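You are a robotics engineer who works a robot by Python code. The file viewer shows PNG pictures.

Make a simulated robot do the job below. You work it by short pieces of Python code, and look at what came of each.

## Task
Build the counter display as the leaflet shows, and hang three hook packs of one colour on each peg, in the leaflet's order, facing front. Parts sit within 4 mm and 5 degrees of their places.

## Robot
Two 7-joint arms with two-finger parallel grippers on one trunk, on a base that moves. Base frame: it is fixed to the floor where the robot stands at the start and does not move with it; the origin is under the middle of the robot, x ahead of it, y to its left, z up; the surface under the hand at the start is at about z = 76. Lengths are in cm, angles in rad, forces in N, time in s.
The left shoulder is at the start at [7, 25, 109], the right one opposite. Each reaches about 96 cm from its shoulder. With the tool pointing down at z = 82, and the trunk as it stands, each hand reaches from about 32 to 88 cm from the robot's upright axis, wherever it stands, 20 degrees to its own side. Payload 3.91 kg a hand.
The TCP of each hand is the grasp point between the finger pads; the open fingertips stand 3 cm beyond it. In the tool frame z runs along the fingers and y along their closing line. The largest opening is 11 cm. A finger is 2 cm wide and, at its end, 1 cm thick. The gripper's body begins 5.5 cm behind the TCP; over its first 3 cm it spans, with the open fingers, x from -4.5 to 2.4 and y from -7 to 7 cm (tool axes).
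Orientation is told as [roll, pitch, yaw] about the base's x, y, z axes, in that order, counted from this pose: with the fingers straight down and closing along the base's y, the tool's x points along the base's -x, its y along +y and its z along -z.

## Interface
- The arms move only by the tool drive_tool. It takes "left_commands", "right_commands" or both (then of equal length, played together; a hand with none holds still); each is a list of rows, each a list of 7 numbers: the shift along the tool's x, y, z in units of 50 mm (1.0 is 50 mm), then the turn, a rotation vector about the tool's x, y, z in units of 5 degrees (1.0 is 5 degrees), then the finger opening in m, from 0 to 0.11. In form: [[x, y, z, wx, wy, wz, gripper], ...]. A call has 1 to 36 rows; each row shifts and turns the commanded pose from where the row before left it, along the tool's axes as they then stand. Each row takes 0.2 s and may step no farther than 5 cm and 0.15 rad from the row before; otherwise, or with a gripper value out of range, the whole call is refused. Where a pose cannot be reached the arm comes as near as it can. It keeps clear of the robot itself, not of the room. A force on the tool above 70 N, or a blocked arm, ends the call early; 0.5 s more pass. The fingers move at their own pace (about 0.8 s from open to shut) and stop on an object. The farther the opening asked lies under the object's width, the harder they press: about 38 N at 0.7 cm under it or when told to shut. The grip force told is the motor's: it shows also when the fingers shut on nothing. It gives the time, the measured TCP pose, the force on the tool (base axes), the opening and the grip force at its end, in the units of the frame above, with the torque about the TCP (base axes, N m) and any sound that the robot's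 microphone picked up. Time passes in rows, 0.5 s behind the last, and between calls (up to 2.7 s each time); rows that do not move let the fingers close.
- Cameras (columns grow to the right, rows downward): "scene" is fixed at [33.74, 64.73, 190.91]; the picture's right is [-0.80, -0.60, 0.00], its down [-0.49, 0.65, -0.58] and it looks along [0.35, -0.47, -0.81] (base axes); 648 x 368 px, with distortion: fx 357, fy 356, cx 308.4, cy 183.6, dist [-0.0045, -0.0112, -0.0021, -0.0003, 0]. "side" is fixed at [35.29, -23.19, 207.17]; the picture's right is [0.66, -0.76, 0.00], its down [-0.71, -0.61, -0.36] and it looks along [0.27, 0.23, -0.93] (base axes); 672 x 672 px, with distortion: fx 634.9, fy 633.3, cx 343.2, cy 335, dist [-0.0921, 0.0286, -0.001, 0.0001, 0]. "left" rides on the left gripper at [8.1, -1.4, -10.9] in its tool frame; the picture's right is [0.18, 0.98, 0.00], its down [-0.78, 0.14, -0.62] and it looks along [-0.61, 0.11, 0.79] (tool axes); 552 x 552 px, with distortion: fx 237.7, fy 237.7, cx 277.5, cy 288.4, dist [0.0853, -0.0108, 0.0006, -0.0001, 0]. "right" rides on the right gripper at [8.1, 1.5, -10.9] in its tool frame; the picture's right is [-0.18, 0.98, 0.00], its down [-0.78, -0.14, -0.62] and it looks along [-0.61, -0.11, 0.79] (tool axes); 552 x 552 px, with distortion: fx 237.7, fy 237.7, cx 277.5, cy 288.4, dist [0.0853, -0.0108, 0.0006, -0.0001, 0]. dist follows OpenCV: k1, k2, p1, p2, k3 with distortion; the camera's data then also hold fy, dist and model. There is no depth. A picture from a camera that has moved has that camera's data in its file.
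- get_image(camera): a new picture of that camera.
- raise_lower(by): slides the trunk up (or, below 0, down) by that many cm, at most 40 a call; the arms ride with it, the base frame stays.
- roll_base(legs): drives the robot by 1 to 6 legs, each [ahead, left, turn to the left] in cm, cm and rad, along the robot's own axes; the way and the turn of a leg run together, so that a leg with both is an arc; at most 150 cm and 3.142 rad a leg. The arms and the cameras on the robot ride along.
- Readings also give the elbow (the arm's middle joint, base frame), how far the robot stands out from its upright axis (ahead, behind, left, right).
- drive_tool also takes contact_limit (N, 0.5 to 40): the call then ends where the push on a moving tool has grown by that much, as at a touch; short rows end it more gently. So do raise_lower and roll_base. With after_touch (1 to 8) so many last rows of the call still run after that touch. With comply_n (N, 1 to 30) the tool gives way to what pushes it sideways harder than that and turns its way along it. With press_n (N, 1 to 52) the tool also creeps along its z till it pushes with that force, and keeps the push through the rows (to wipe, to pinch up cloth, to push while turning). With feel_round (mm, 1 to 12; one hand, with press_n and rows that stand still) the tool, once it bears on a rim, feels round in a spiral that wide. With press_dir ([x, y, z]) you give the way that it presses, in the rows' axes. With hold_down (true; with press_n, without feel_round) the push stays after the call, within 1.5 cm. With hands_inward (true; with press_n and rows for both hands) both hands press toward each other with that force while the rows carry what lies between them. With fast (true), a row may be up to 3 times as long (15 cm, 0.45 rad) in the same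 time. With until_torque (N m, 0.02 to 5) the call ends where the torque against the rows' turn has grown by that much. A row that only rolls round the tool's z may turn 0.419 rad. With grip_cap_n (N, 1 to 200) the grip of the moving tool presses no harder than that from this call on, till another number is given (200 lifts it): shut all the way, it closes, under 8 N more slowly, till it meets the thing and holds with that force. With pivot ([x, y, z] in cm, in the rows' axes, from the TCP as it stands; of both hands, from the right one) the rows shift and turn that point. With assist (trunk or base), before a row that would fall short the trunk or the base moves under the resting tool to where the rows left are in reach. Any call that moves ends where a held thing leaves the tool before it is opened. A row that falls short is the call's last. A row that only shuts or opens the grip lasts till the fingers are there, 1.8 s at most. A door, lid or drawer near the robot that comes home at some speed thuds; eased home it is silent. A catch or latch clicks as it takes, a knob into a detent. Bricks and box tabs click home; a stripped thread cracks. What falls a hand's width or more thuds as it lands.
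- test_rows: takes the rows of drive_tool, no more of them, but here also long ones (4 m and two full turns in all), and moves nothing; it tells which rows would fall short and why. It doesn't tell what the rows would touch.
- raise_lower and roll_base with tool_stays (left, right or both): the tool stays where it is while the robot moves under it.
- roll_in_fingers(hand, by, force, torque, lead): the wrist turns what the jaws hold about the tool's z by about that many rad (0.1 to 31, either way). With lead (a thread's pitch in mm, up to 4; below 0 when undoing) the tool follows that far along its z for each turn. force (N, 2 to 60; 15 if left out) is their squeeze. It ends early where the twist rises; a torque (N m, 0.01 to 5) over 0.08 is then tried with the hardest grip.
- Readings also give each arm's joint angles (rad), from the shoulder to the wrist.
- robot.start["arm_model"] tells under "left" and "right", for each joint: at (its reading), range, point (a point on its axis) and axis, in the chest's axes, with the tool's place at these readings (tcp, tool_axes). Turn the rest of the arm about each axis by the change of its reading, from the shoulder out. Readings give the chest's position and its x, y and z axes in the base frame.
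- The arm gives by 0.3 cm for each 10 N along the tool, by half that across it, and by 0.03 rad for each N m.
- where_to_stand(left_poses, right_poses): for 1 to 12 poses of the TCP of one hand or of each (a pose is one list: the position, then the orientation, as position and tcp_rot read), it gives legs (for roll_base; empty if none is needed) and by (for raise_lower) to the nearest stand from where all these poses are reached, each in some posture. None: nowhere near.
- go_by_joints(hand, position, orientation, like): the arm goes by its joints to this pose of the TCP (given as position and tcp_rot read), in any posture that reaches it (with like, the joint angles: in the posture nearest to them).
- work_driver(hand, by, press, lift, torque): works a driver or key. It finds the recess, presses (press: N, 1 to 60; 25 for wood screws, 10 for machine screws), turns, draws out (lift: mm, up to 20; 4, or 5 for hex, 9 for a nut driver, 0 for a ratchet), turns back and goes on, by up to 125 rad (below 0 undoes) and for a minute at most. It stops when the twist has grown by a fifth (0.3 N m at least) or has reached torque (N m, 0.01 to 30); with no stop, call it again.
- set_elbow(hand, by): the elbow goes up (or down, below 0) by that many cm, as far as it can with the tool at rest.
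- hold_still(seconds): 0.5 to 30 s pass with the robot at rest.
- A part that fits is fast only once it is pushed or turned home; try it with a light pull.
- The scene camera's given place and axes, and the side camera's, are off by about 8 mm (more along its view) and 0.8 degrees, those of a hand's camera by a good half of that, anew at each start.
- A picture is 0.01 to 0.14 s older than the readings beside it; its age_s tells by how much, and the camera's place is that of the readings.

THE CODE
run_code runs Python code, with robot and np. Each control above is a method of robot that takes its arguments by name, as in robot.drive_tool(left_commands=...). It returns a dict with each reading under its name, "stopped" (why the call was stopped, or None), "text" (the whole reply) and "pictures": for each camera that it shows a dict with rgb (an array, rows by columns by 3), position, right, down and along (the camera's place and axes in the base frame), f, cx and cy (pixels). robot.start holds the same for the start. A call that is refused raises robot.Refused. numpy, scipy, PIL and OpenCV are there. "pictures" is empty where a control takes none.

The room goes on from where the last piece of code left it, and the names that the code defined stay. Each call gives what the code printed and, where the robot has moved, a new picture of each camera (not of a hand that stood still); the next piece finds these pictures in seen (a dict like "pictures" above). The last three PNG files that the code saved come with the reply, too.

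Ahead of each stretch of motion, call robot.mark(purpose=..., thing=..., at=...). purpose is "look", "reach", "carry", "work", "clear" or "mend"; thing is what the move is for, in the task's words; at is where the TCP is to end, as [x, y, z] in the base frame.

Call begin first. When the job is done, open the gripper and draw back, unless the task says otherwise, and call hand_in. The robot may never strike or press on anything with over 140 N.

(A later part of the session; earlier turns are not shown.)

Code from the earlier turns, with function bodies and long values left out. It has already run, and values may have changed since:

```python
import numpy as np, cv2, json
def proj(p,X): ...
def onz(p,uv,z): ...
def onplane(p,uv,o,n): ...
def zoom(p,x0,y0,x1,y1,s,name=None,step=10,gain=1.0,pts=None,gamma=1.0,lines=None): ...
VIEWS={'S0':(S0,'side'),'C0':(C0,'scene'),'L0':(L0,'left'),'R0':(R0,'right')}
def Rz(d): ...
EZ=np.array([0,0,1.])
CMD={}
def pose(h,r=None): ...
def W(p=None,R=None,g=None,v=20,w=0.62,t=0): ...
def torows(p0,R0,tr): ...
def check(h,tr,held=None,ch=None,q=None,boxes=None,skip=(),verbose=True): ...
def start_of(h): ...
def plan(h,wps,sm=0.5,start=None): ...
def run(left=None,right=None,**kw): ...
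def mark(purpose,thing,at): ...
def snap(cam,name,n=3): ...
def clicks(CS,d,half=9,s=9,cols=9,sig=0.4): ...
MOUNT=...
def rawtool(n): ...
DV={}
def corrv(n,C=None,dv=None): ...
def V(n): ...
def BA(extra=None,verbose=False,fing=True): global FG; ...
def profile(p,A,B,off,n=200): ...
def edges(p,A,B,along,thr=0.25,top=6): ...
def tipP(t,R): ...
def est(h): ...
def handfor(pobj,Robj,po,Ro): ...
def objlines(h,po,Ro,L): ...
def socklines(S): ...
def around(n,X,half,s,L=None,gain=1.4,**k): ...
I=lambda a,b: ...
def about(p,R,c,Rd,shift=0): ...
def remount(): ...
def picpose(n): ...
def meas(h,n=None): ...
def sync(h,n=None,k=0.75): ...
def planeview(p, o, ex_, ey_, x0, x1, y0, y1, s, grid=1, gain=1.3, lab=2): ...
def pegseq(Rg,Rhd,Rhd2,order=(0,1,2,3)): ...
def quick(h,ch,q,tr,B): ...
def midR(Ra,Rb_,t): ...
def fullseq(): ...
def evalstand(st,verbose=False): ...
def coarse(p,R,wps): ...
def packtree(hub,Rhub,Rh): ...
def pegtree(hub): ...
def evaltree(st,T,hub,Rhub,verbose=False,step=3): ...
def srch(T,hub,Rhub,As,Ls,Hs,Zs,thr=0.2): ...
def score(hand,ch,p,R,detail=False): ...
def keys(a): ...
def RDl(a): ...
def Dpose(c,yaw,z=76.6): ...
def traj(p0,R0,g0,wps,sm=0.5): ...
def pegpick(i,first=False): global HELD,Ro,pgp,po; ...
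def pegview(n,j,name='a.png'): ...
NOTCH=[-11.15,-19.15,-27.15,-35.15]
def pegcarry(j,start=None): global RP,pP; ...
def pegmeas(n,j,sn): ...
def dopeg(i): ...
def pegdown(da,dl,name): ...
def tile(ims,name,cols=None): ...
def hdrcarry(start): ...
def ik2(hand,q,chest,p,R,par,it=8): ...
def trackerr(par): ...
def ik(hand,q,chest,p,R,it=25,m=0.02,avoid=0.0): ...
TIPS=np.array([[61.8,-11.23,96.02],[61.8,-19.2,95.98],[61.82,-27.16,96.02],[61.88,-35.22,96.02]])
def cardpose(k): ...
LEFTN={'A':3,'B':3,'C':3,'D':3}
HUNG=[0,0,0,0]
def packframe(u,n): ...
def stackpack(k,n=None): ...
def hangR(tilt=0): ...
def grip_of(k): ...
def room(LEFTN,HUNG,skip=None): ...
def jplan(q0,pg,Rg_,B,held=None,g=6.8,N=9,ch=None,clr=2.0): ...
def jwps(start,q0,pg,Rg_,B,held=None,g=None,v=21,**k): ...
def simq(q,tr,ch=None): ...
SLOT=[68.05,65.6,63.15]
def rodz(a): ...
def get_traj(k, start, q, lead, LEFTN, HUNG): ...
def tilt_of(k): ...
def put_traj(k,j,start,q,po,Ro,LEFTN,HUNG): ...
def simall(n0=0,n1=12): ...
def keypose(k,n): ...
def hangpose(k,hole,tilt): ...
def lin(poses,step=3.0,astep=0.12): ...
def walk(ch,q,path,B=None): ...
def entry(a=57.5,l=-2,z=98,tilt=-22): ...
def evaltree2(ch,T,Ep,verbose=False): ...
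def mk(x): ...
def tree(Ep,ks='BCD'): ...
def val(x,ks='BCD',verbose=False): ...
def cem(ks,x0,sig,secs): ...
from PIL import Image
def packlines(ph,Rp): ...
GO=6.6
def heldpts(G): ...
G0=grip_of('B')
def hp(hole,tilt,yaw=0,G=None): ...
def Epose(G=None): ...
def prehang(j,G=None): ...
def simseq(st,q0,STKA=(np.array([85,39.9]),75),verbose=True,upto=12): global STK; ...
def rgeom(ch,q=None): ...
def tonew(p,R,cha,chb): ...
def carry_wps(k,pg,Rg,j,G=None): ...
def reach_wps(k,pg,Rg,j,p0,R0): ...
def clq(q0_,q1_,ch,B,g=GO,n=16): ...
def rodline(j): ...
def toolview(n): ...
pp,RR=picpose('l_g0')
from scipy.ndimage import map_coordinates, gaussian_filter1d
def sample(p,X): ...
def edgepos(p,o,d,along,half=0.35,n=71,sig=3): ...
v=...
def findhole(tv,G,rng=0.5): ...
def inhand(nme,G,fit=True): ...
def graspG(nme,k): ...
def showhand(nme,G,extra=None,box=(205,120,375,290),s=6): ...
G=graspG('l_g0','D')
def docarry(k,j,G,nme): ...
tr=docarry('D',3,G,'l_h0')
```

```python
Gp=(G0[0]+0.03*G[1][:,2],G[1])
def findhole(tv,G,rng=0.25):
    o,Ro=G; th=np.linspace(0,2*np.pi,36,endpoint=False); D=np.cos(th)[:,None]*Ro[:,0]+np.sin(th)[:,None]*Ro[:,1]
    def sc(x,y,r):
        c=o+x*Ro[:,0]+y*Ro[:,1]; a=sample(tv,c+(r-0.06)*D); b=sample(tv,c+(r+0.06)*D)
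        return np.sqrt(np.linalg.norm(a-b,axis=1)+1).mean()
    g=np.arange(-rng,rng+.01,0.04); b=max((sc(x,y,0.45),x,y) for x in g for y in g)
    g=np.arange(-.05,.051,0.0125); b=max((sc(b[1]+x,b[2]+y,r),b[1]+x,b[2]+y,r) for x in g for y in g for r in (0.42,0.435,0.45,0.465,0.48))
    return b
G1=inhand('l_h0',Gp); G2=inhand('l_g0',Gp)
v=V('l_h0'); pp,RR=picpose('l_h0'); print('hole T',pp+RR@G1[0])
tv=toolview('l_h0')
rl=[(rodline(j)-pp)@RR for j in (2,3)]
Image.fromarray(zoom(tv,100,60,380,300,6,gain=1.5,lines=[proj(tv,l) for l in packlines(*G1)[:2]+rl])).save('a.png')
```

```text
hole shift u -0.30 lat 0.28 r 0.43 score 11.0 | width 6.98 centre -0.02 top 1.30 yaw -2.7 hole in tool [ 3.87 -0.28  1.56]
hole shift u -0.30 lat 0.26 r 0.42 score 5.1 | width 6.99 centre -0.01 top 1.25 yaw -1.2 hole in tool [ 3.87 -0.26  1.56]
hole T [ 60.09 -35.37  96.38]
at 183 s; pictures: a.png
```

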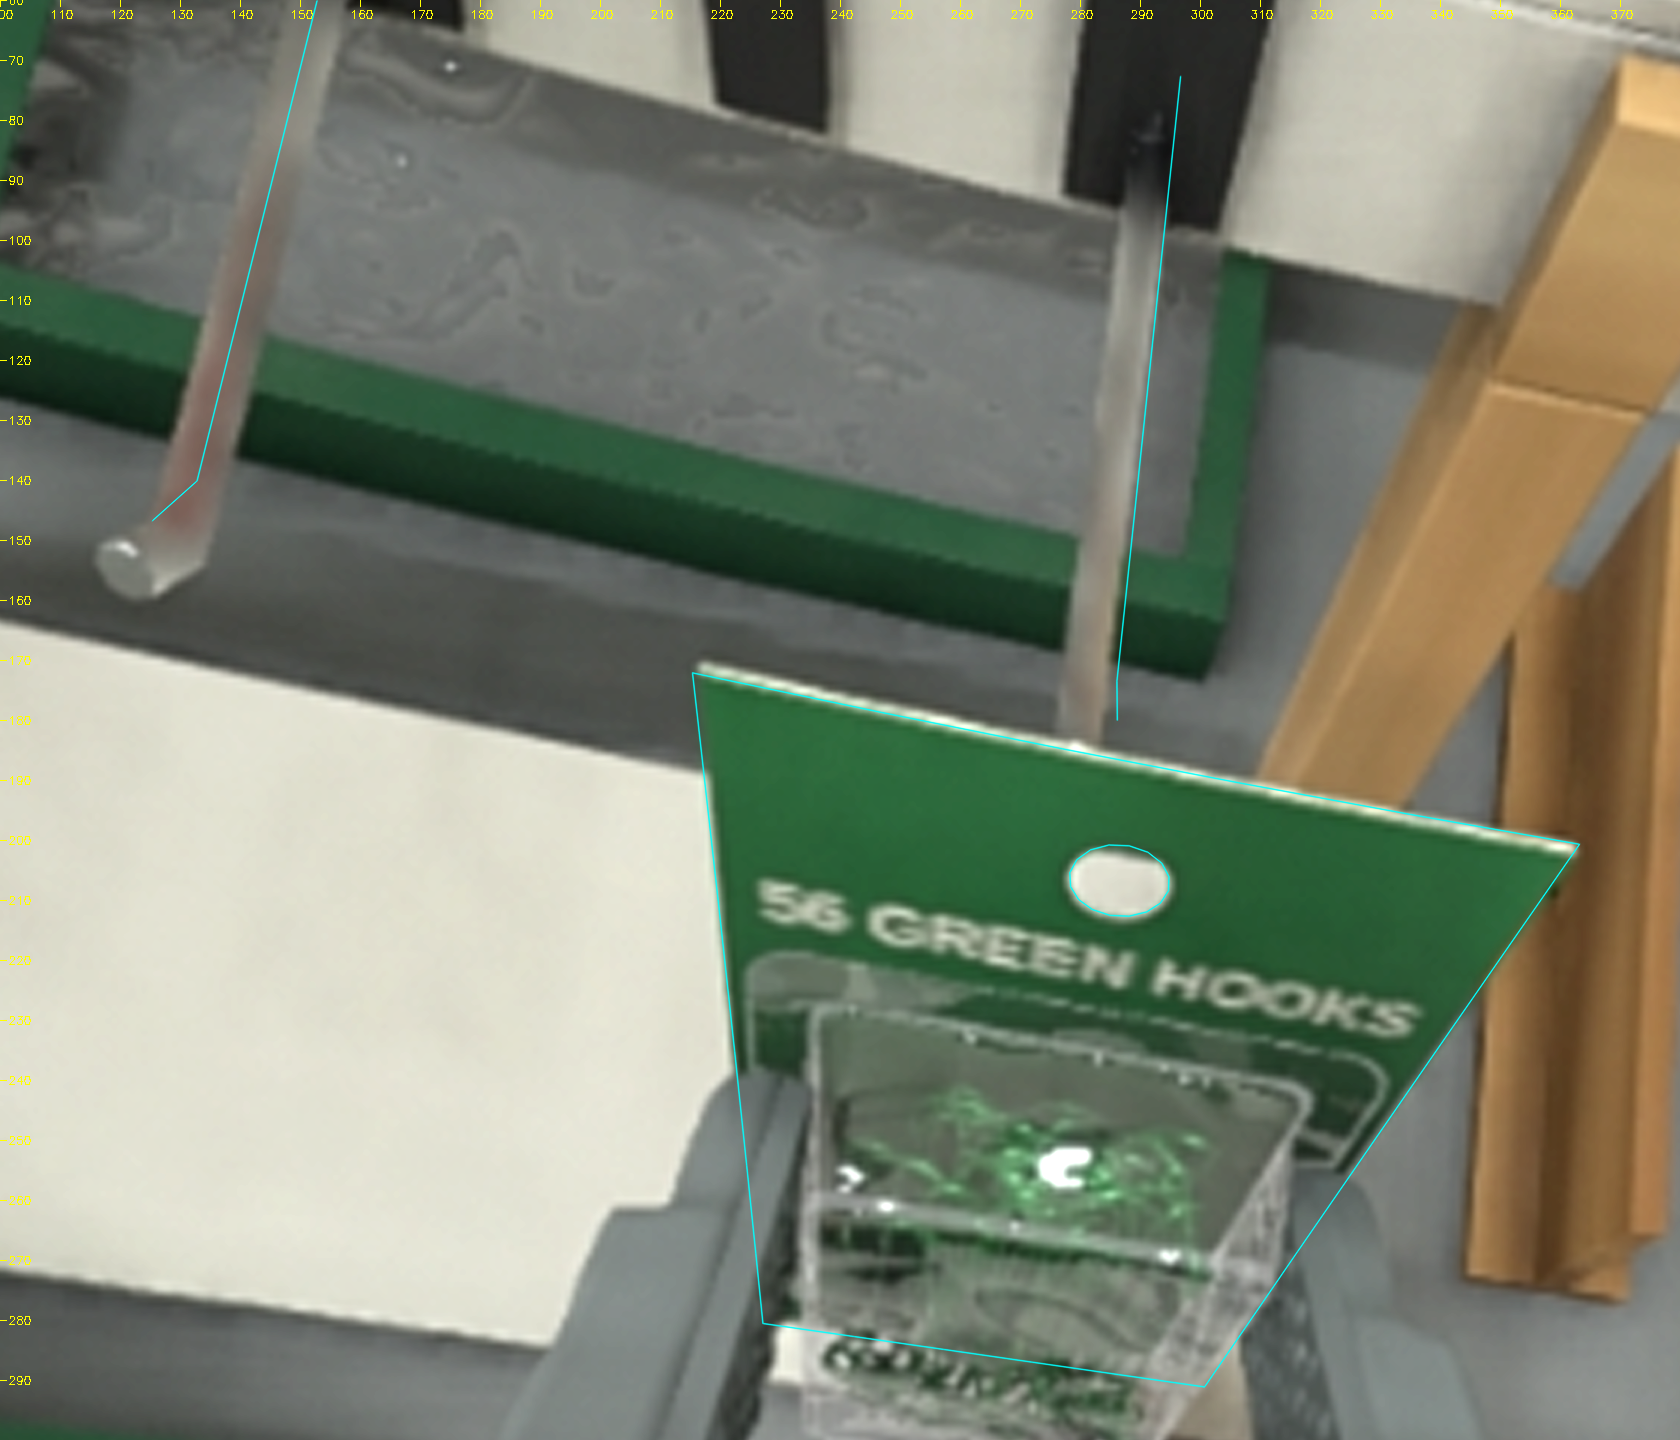

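```python
def toolview(n):
    p=dict(V(n)); pp,RR=picpose(n); p['position']=(p['position']-pp)@RR
    for k in ('right','down','along'): p[k]=p[k]@RR
    return p
print({k:toolview('l_h0')[k] for k in('position','right','down','along')}, DV.get('l_h0'))
G1=inhand('l_h0',Gp); G2=inhand('l_g0',Gp)
v=V('l_h0'); pp,RR=meas('left','l_h0'); print('hole T',pp+RR@G1[0], CMD['left'][0]+CMD['left'][1]@G1[0])
tv=toolview('l_h0')
rl=[(rodline(j)-pp)@RR for j in (2,3)]
Image.fromarray(zoom(tv,100,60,380,300,6,gain=1.5,lines=[proj(tv,l) for l in packlines(*G1)[:2]+rl])).save('a.png')
```

```text
{'position': array([  8.3 ,  -1.07, -10.92]), 'right': array([0.18, 0.98, 0.01]), 'down': array([-0.77,  0.15, -0.62]), 'along': array([-0.61,  0.11,  0.79])} None
hole shift u -0.03 lat -0.05 r 0.43 score 11.8 | width 6.91 centre -0.00 top 1.34 yaw -1.9 hole in tool [4.1  0.05 1.43]
hole shift u -0.02 lat -0.06 r 0.43 score 5.3 | width 6.92 centre 0.00 top 1.28 yaw -0.5 hole in tool [4.11 0.06 1.42]
hole T [ 60.28 -35.63  96.73] [ 60.24 -35.54  96.88]
at 183 s; pictures: a.png
```

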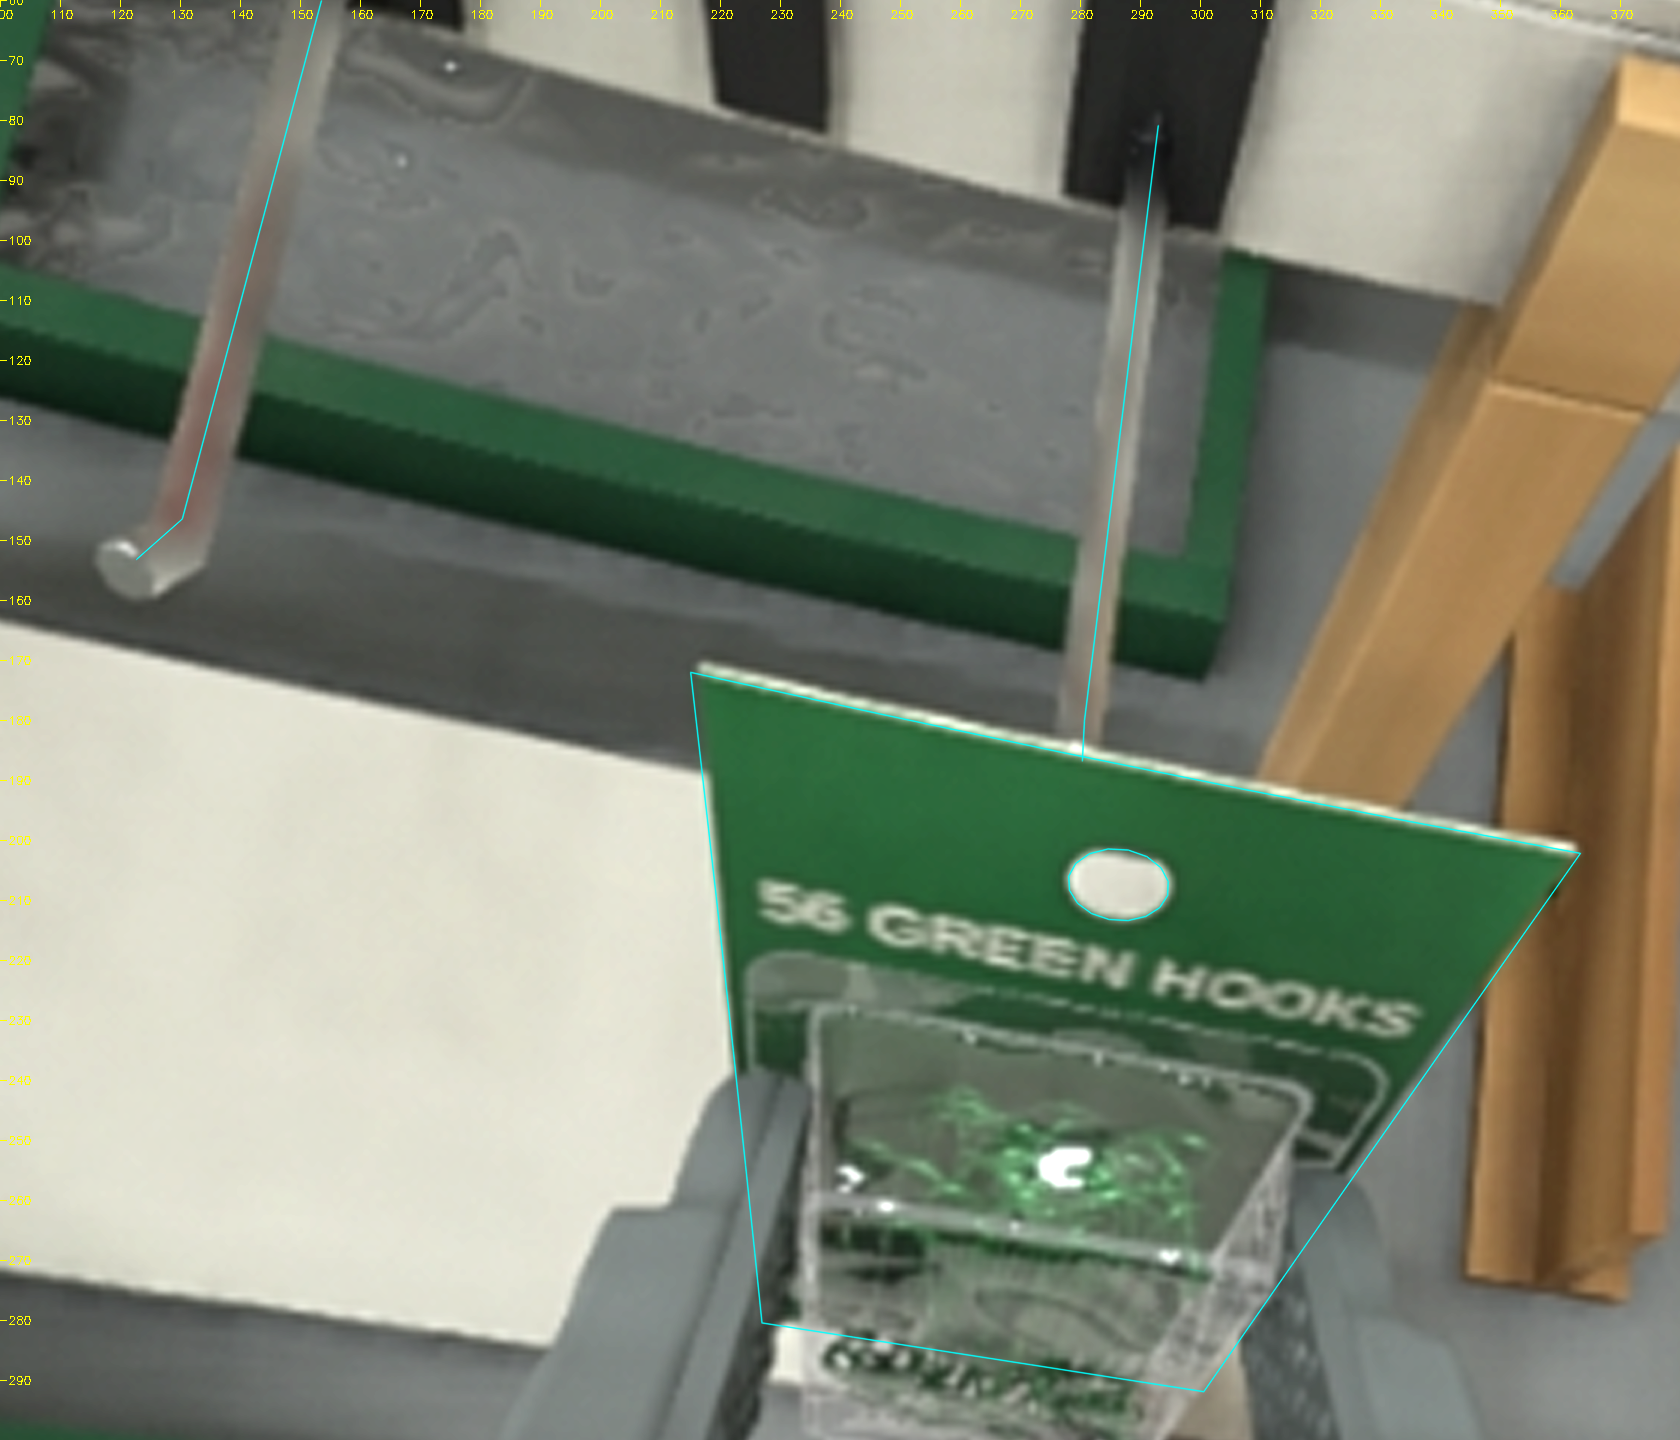

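```python
tile([around('l_c0',TIPS[j],14,16,pts=proj(V('l_c0'),np.array(TIPS[j])),step=5) for j in range(3)]+[around('l_h0',TIPS[2],14,16,pts=proj(V('l_h0'),np.array(TIPS[2])),step=5)]+[around('s_d0',TIPS[j],7,32,pts=proj(V('s_d0'),np.array(TIPS[j])),step=2,gain=1.1) for j in range(4)],'a.png',4)
print(meas('left','l_h0')[0],picpose('l_h0')[0],pose('left')[0],CMD['left'][0])
```

```text
[ 56.55 -35.57  94.49] [ 56.41 -35.63  94.4 ] [ 56.69 -35.5   94.59] [ 56.51 -35.49  94.64]
at 183 s; pictures: a.png
```

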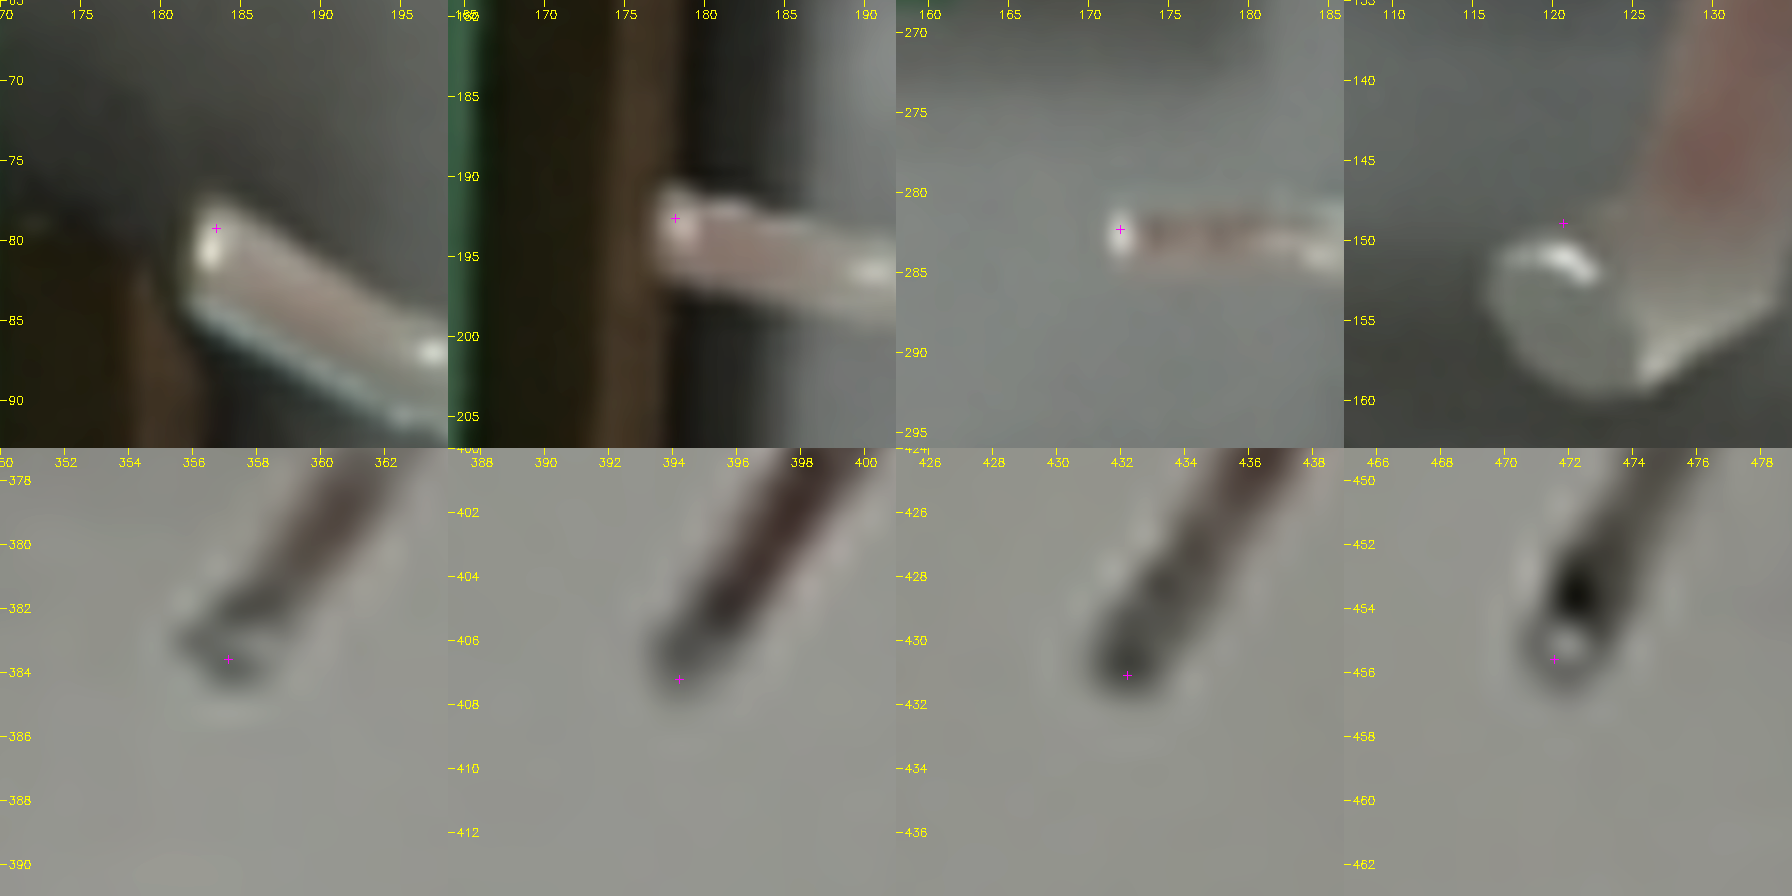

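```python
def viewat(nme,p,R):
    v=dict(toolview(nme)); v['position']=p+R@v['position']
    for k in ('right','down','along'): v[k]=R@v[k]
    return v
def rodl(v,a,l,z,span=0.5):
    s=np.linspace(-0.6,0.6,121); X=np.array([a,l,z])+s[:,None,None]*np.array([0,1,0])+np.linspace(-span,span,11)[None,:,None]*np.array([1,0,-0.03])
    c=sample(v,X).mean(1); g=np.linalg.norm(gaussian_filter1d(c,2,axis=0,order=1),axis=1)
    best=max((np.sqrt(g[i]*g[i+w]),i,w) for w in range(36,54) for i in range(0,121-w))
    return l+(s[best[1]]+s[best[1]+best[2]])/2,best[2]*0.01
pc,Rc_=CMD['left']; v=viewat('l_h0',pc,Rc_)
for a in (63.3,64,65,66.5,68):
    z=95.6-(a-62.6)*0.2/7; r2=rodl(v,a,-27.15,z); r3=rodl(v,a,-35.15,z); print(a,'l2 %.2f w %.2f l3 %.2f w %.2f sep %.2f'%(*r2,*r3,r2[0]-r3[0]))
print('cam',v['position'])
for l in (-27.0,-27.1,-27.2):
    print(l,'tip',onplane(v,[121.0,154.8],[0,l,0],[0,1,0]),'bend',onplane(v,[129.6,150.3],[0,l,0],[0,1,0]),'rod',onplane(v,[153.3,65],[0,l,0],[0,1,0]))
print(onz(v,[121.0,154.8],96.02),onz(v,[121.0,154.8],96.12))
```

```text
63.3 l2 -26.99 w 0.51 l3 -35.06 w 0.45 sep 8.07
64 l2 -26.99 w 0.50 l3 -35.05 w 0.45 sep 8.07
65 l2 -26.96 w 0.49 l3 -35.05 w 0.45 sep 8.09
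66.5 l2 -26.96 w 0.50 l3 -35.03 w 0.45 sep 8.07
68 l2 -26.95 w 0.49 l3 -35.02 w 0.47 sep 8.08
cam [ 53.45 -34.42 108.02]
-27.0 tip [ 61.66 -27.    96.12] bend [ 62.4  -27.    95.59] rod [ 68.13 -27.    95.41]
-27.1 tip [ 61.55 -27.1   96.28] bend [ 62.28 -27.1   95.76] rod [ 67.93 -27.1   95.58]
-27.2 tip [ 61.44 -27.2   96.44] bend [ 62.16 -27.2   95.92] rod [ 67.73 -27.2   95.75]
[ 61.73 -26.94  96.02] [ 61.66 -27.    96.12]
at 183 s; pictures: none, as the robot has not moved
```

```python
def thread_wps(G,tip,lroot,slot,dzend=-0.1,tilt0=-10,tilt1=6,v1=1.3):
    tip=np.array(tip,float); bend=tip+[0.72,0,-0.47]; sl=lambda a: np.array([a,tip[1]+(lroot-tip[1])*(a-tip[0])/7.8,bend[2]-0.03*(a-bend[0])])
    w=[W(*hp(tip+[-0.6,0,0.34],tilt0,0,G),v=2.5),W(*hp(tip,tilt0,0,G),v=v1),W(*hp(bend,tilt0,0,G),v=1.8)]
    if slot>64:
        w+=[W(*hp(sl(slot-0.6),tilt1,0,G),v=2.5,w=0.3),W(*hp(sl(slot)+[0,0,dzend],tilt1,0,G),v=2.0)]
    else:
        w+=[W(*hp(sl(slot)+[0,0,dzend],tilt1,0,G),v=2.0,w=0.25)]
    return w
G=G1
wp=thread_wps(G,[61.76,-35.07,96.08],-35.02,SLOT[0]); tr=plan('left',wp); print(len(tr))
# clearance of the peg tip from the palm along the way
print('tip in tool at end',(np.array([61.76,-35.07,96.08])-tr[-1][0])@tr[-1][1])
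check('left',[(a,b,5.0) for a,b,c in tr],heldpts(G),boxes=room(LEFTN,HUNG),skip=('peg3','table'))
mark('carry','green hook pack',tr[-1][0])
r=run(left=tr,contact_limit=3)
l=snap('left','l_i0')
```

```text
24
tip in tool at end [ 2.23  0.08 -4.62]
left rows 24 ikerr 0.01 jm 0.23 q [ 0.71 -0.11 -1.49  1.04 -0.38 -1.64 -1.24] elbow [ 54.  -0. 111.] | near: ['held/postR 1.0@22', 'fing/postR 1.3@23', 'held/xbar 1.7@23', 'held/sign 2.1@23', 'fing/xbar 2.3@23', 'body/peg2 2.7@23']
left p [ 65.23 -35.23  92.1 ] z [ 0.91  0.01 -0.4 ] x [ 0.4  -0.    0.91] gap 4.95 gf 10.4 F [1.02 0.07 0.1 ] Tq [0.01 0.03 0.  ] 
   q [ 0.71 -0.11 -1.49  1.04 -0.38 -1.65 -1.24] elbow [ 53.82  -0.29 111.24] chest z 141.03 | off cmd [ 0.15 -0.25 -0.07] [ 0.19 -0.03  0.18] deg
t 188.0 stopped: None ["left joints allow a turn about the tool's z of: [2.269, -2.269]"]
at 188 s; pictures: scene, left, side
```

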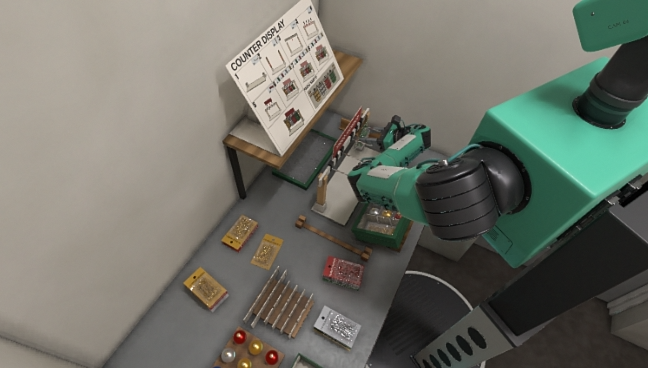

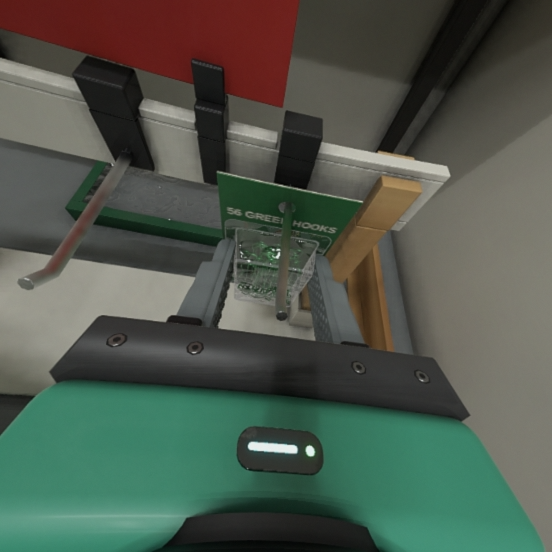

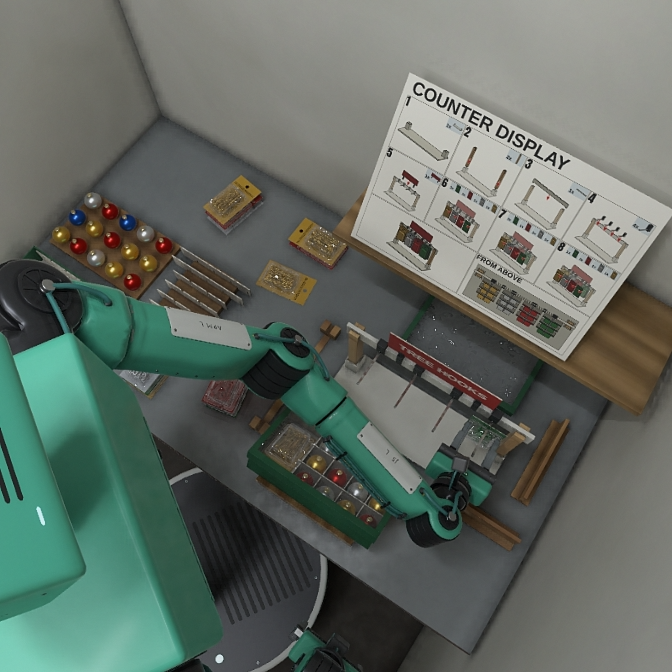

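```python
tv=toolview('l_i0'); Gi=inhand('l_i0',G)
pc,Rc_=CMD['left']; v=viewat('l_i0',pc,Rc_)
def rodrel(tip,lroot): 
    tip=np.array(tip); return np.array([tip,tip+[.72,0,-.47],[69.6,lroot,tip[2]-.47-.03*(69.6-tip[0]-.72)]])
a=zoom(v,200,100,380,330,6,gain=1.6,lines=[proj(v,rodrel([61.76,-35.07,96.08],-35.02))])
b=zoom(v,0,130,160,310,6,gain=1.6,lines=[proj(v,rodrel([61.70,-26.98,96.08],-26.95))])
tile([b[:,:850],a],'a.png')
print(meas('left','l_i0')[0],pc)
```

```text
hole shift u 0.00 lat -0.01 r 0.45 score 5.3 | width 6.90 centre 0.01 top 1.28 yaw -0.3 hole in tool [4.11 0.06 1.43]
[ 65.14 -35.24  92.03] [ 65.08 -34.98  92.17]
at 188 s; pictures: a.png
```

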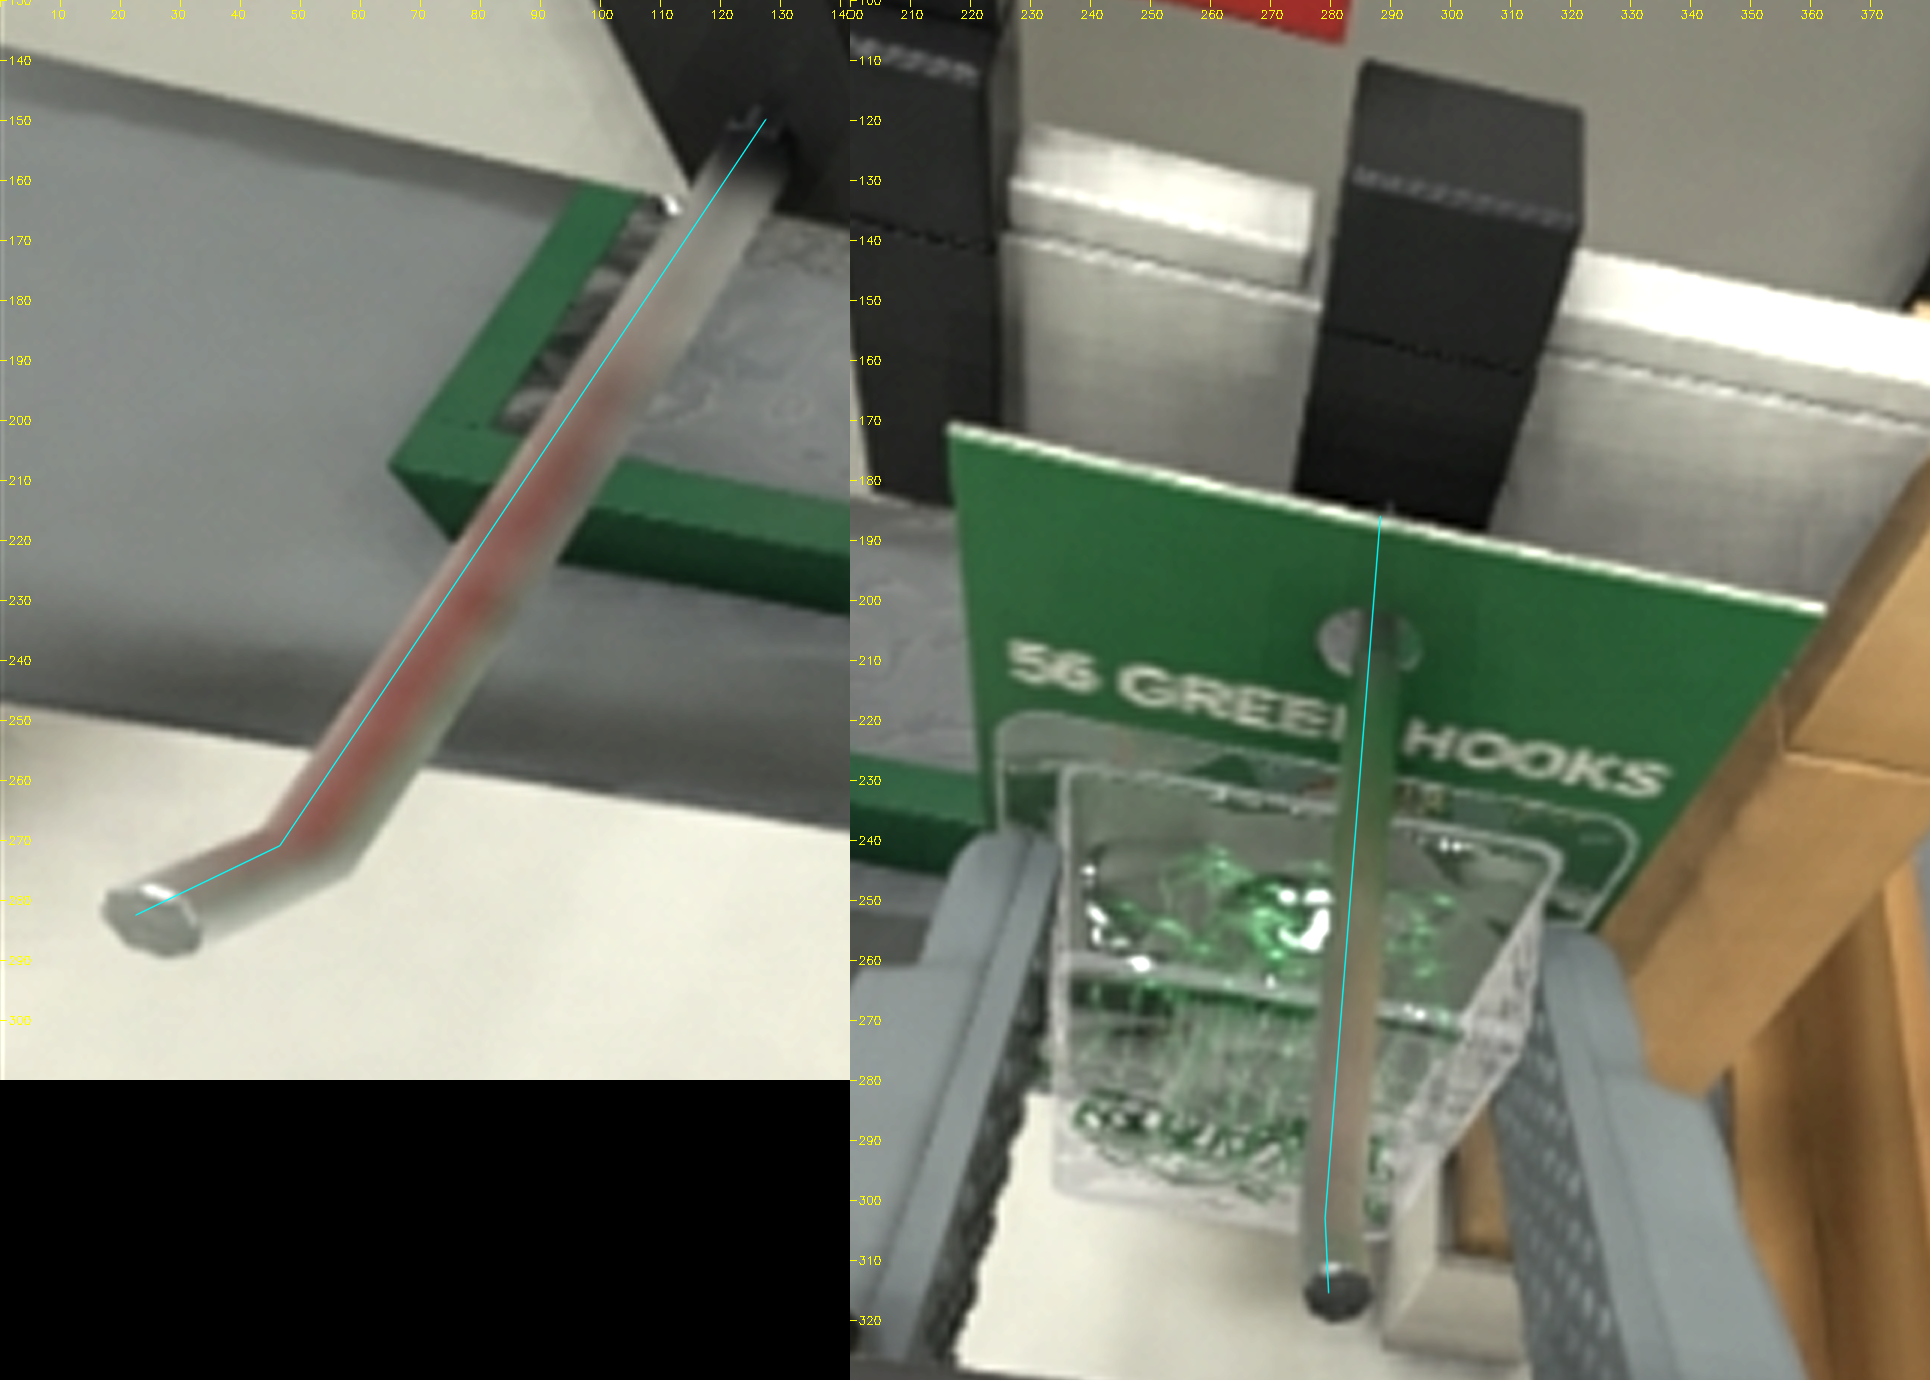

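```python
def release(j,name,view):
    p,R=CMD['left']; back=hp([58.6,p[1],96.6],2)
    tr=[(p,R,GO)]+traj(p,R,GO,[W(t=0.1),W(p+[-2,0,0.2],v=8),W(*back,v=16)])
    mark('clear',name,back[0]); r=run(left=tr); HUNG[j]+=1; snap('left',view); return r
r=release(3,'green hook pack','l_j0')
v=V('l_j0')
Image.fromarray(zoom(v,130,40,430,300,5,gain=1.5,lines=[proj(v,l) for l in packlines(np.array([68.05,-35.2,95.2]),hangR(8))])).save('a.png')
```

```text
left p [ 55.46 -35.1   93.56] z [ 0.88 -0.   -0.47] x [ 0.47 -0.    0.88] gap 6.64 gf 0.0 F [ 0.2  -0.83  0.1 ] Tq [ 0.04 -0.03  0.05] 
   q [ 0.65 -0.16 -1.53  1.18 -0.37 -1.82 -1.25] elbow [ 50.96  -0.64 110.07] chest z 141.0 | off cmd [ 0.08 -0.11 -0.05] [ 0.16 -0.17 -0.11] deg
t 190.2 stopped: None ["left joints allow a turn about the tool's z of: [2.269, -1.047]"]
at 190 s; pictures: scene, left, side, a.png
```

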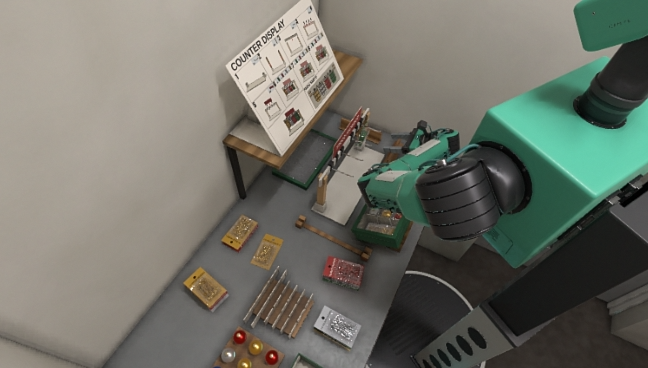

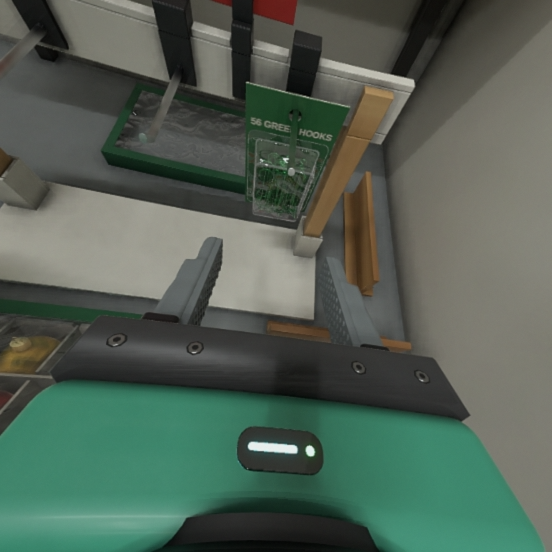

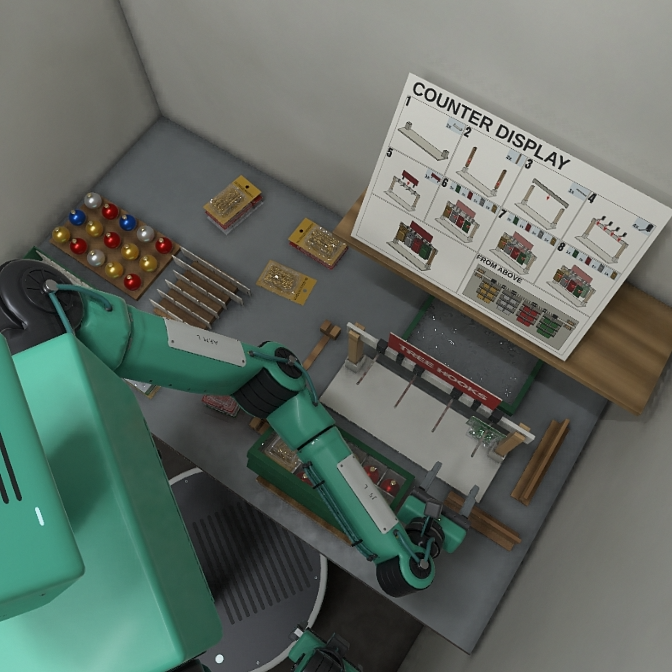

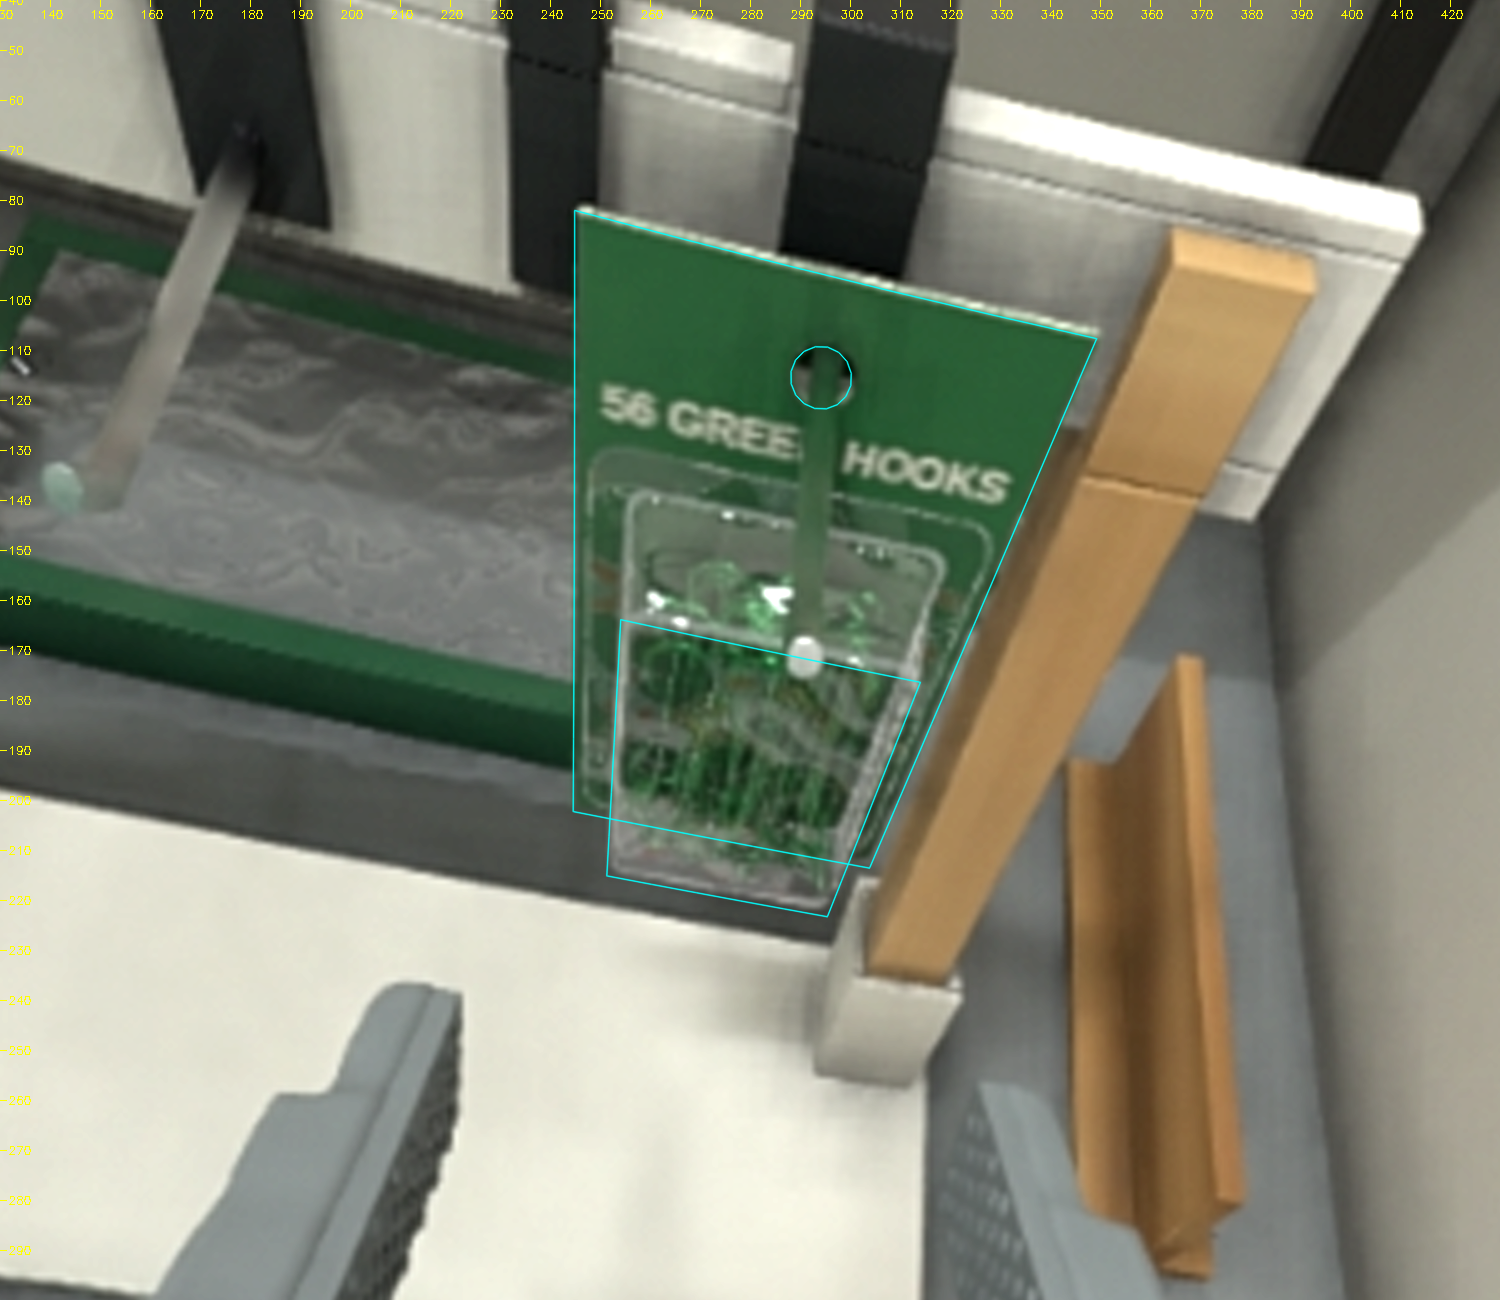

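```python
def reachplan(k,view):
    sync('left',view,0.6); pg,Rg=keypose(k,LEFTN[k])
    w=[W(*Epose(),v=24),W(pg+[0,0,10],Rg,v=24,w=0.68),W(pg+[0,0,3],Rg,v=16),W(pg,Rg,v=7)]
    tr=plan('left',w); check('left',tr,boxes=room(LEFTN,HUNG,k),skip=('table',))
    t=robot.test_rows(left_commands=torows(*start_of('left'),tr))['text']; print(t[:200])
    return tr+[(pg,Rg,0.0)],'every row' in t
def reach(k,name,view,new):
    tr,ok=reachplan(k,view); assert ok
    mark('reach',name,tr[-1][0]); r=run(left=tr); snap('left',new); G=graspG(new,k)
    Image.fromarray(showhand(new,G,s=4)).save('a.png'); return G
G=reach('C','red hook pack','l_j0','l_g1')
```

```text
left rows 25 ikerr 0.01 jm 0.11 q [ 0.26  1.11 -1.19  1.86  1.36 -1.02 -1.82] elbow [ 58.  46. 122.] | near: ['fing/stackC 0.3@24', 'fing/peg0 2.5@5', 'fing/peg1 2.9@3']
every row is in reach
left p [53.51 13.83 83.97] z [-0.49 -0.11 -0.87] x [ 0.84  0.19 -0.5 ] gap 4.93 gf 10.6 F [ 0.5  -0.06  0.3 ] Tq [-0.   -0.02  0.01] 
   q [ 0.39  1.12 -1.36  1.86  1.39 -0.96 -1.79] elbow [ 59.56  44.94 123.69] chest z 141.04 | off cmd [ 0.   -0.14 -0.18] [0.09 0.04 0.24] deg
t 197.5 stopped: None ["left joints allow a turn about the tool's z of: [1.222, -4.887]"]
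plane offset 0.23
hole shift u 0.06 lat 0.02 r 0.42 score 5.2 | width 6.84 centre -0.04 top 1.35 yaw -0.1 hole in tool [ 4.08 -0.02  1.21]
at 198 s; pictures: scene, left, side, a.png
```

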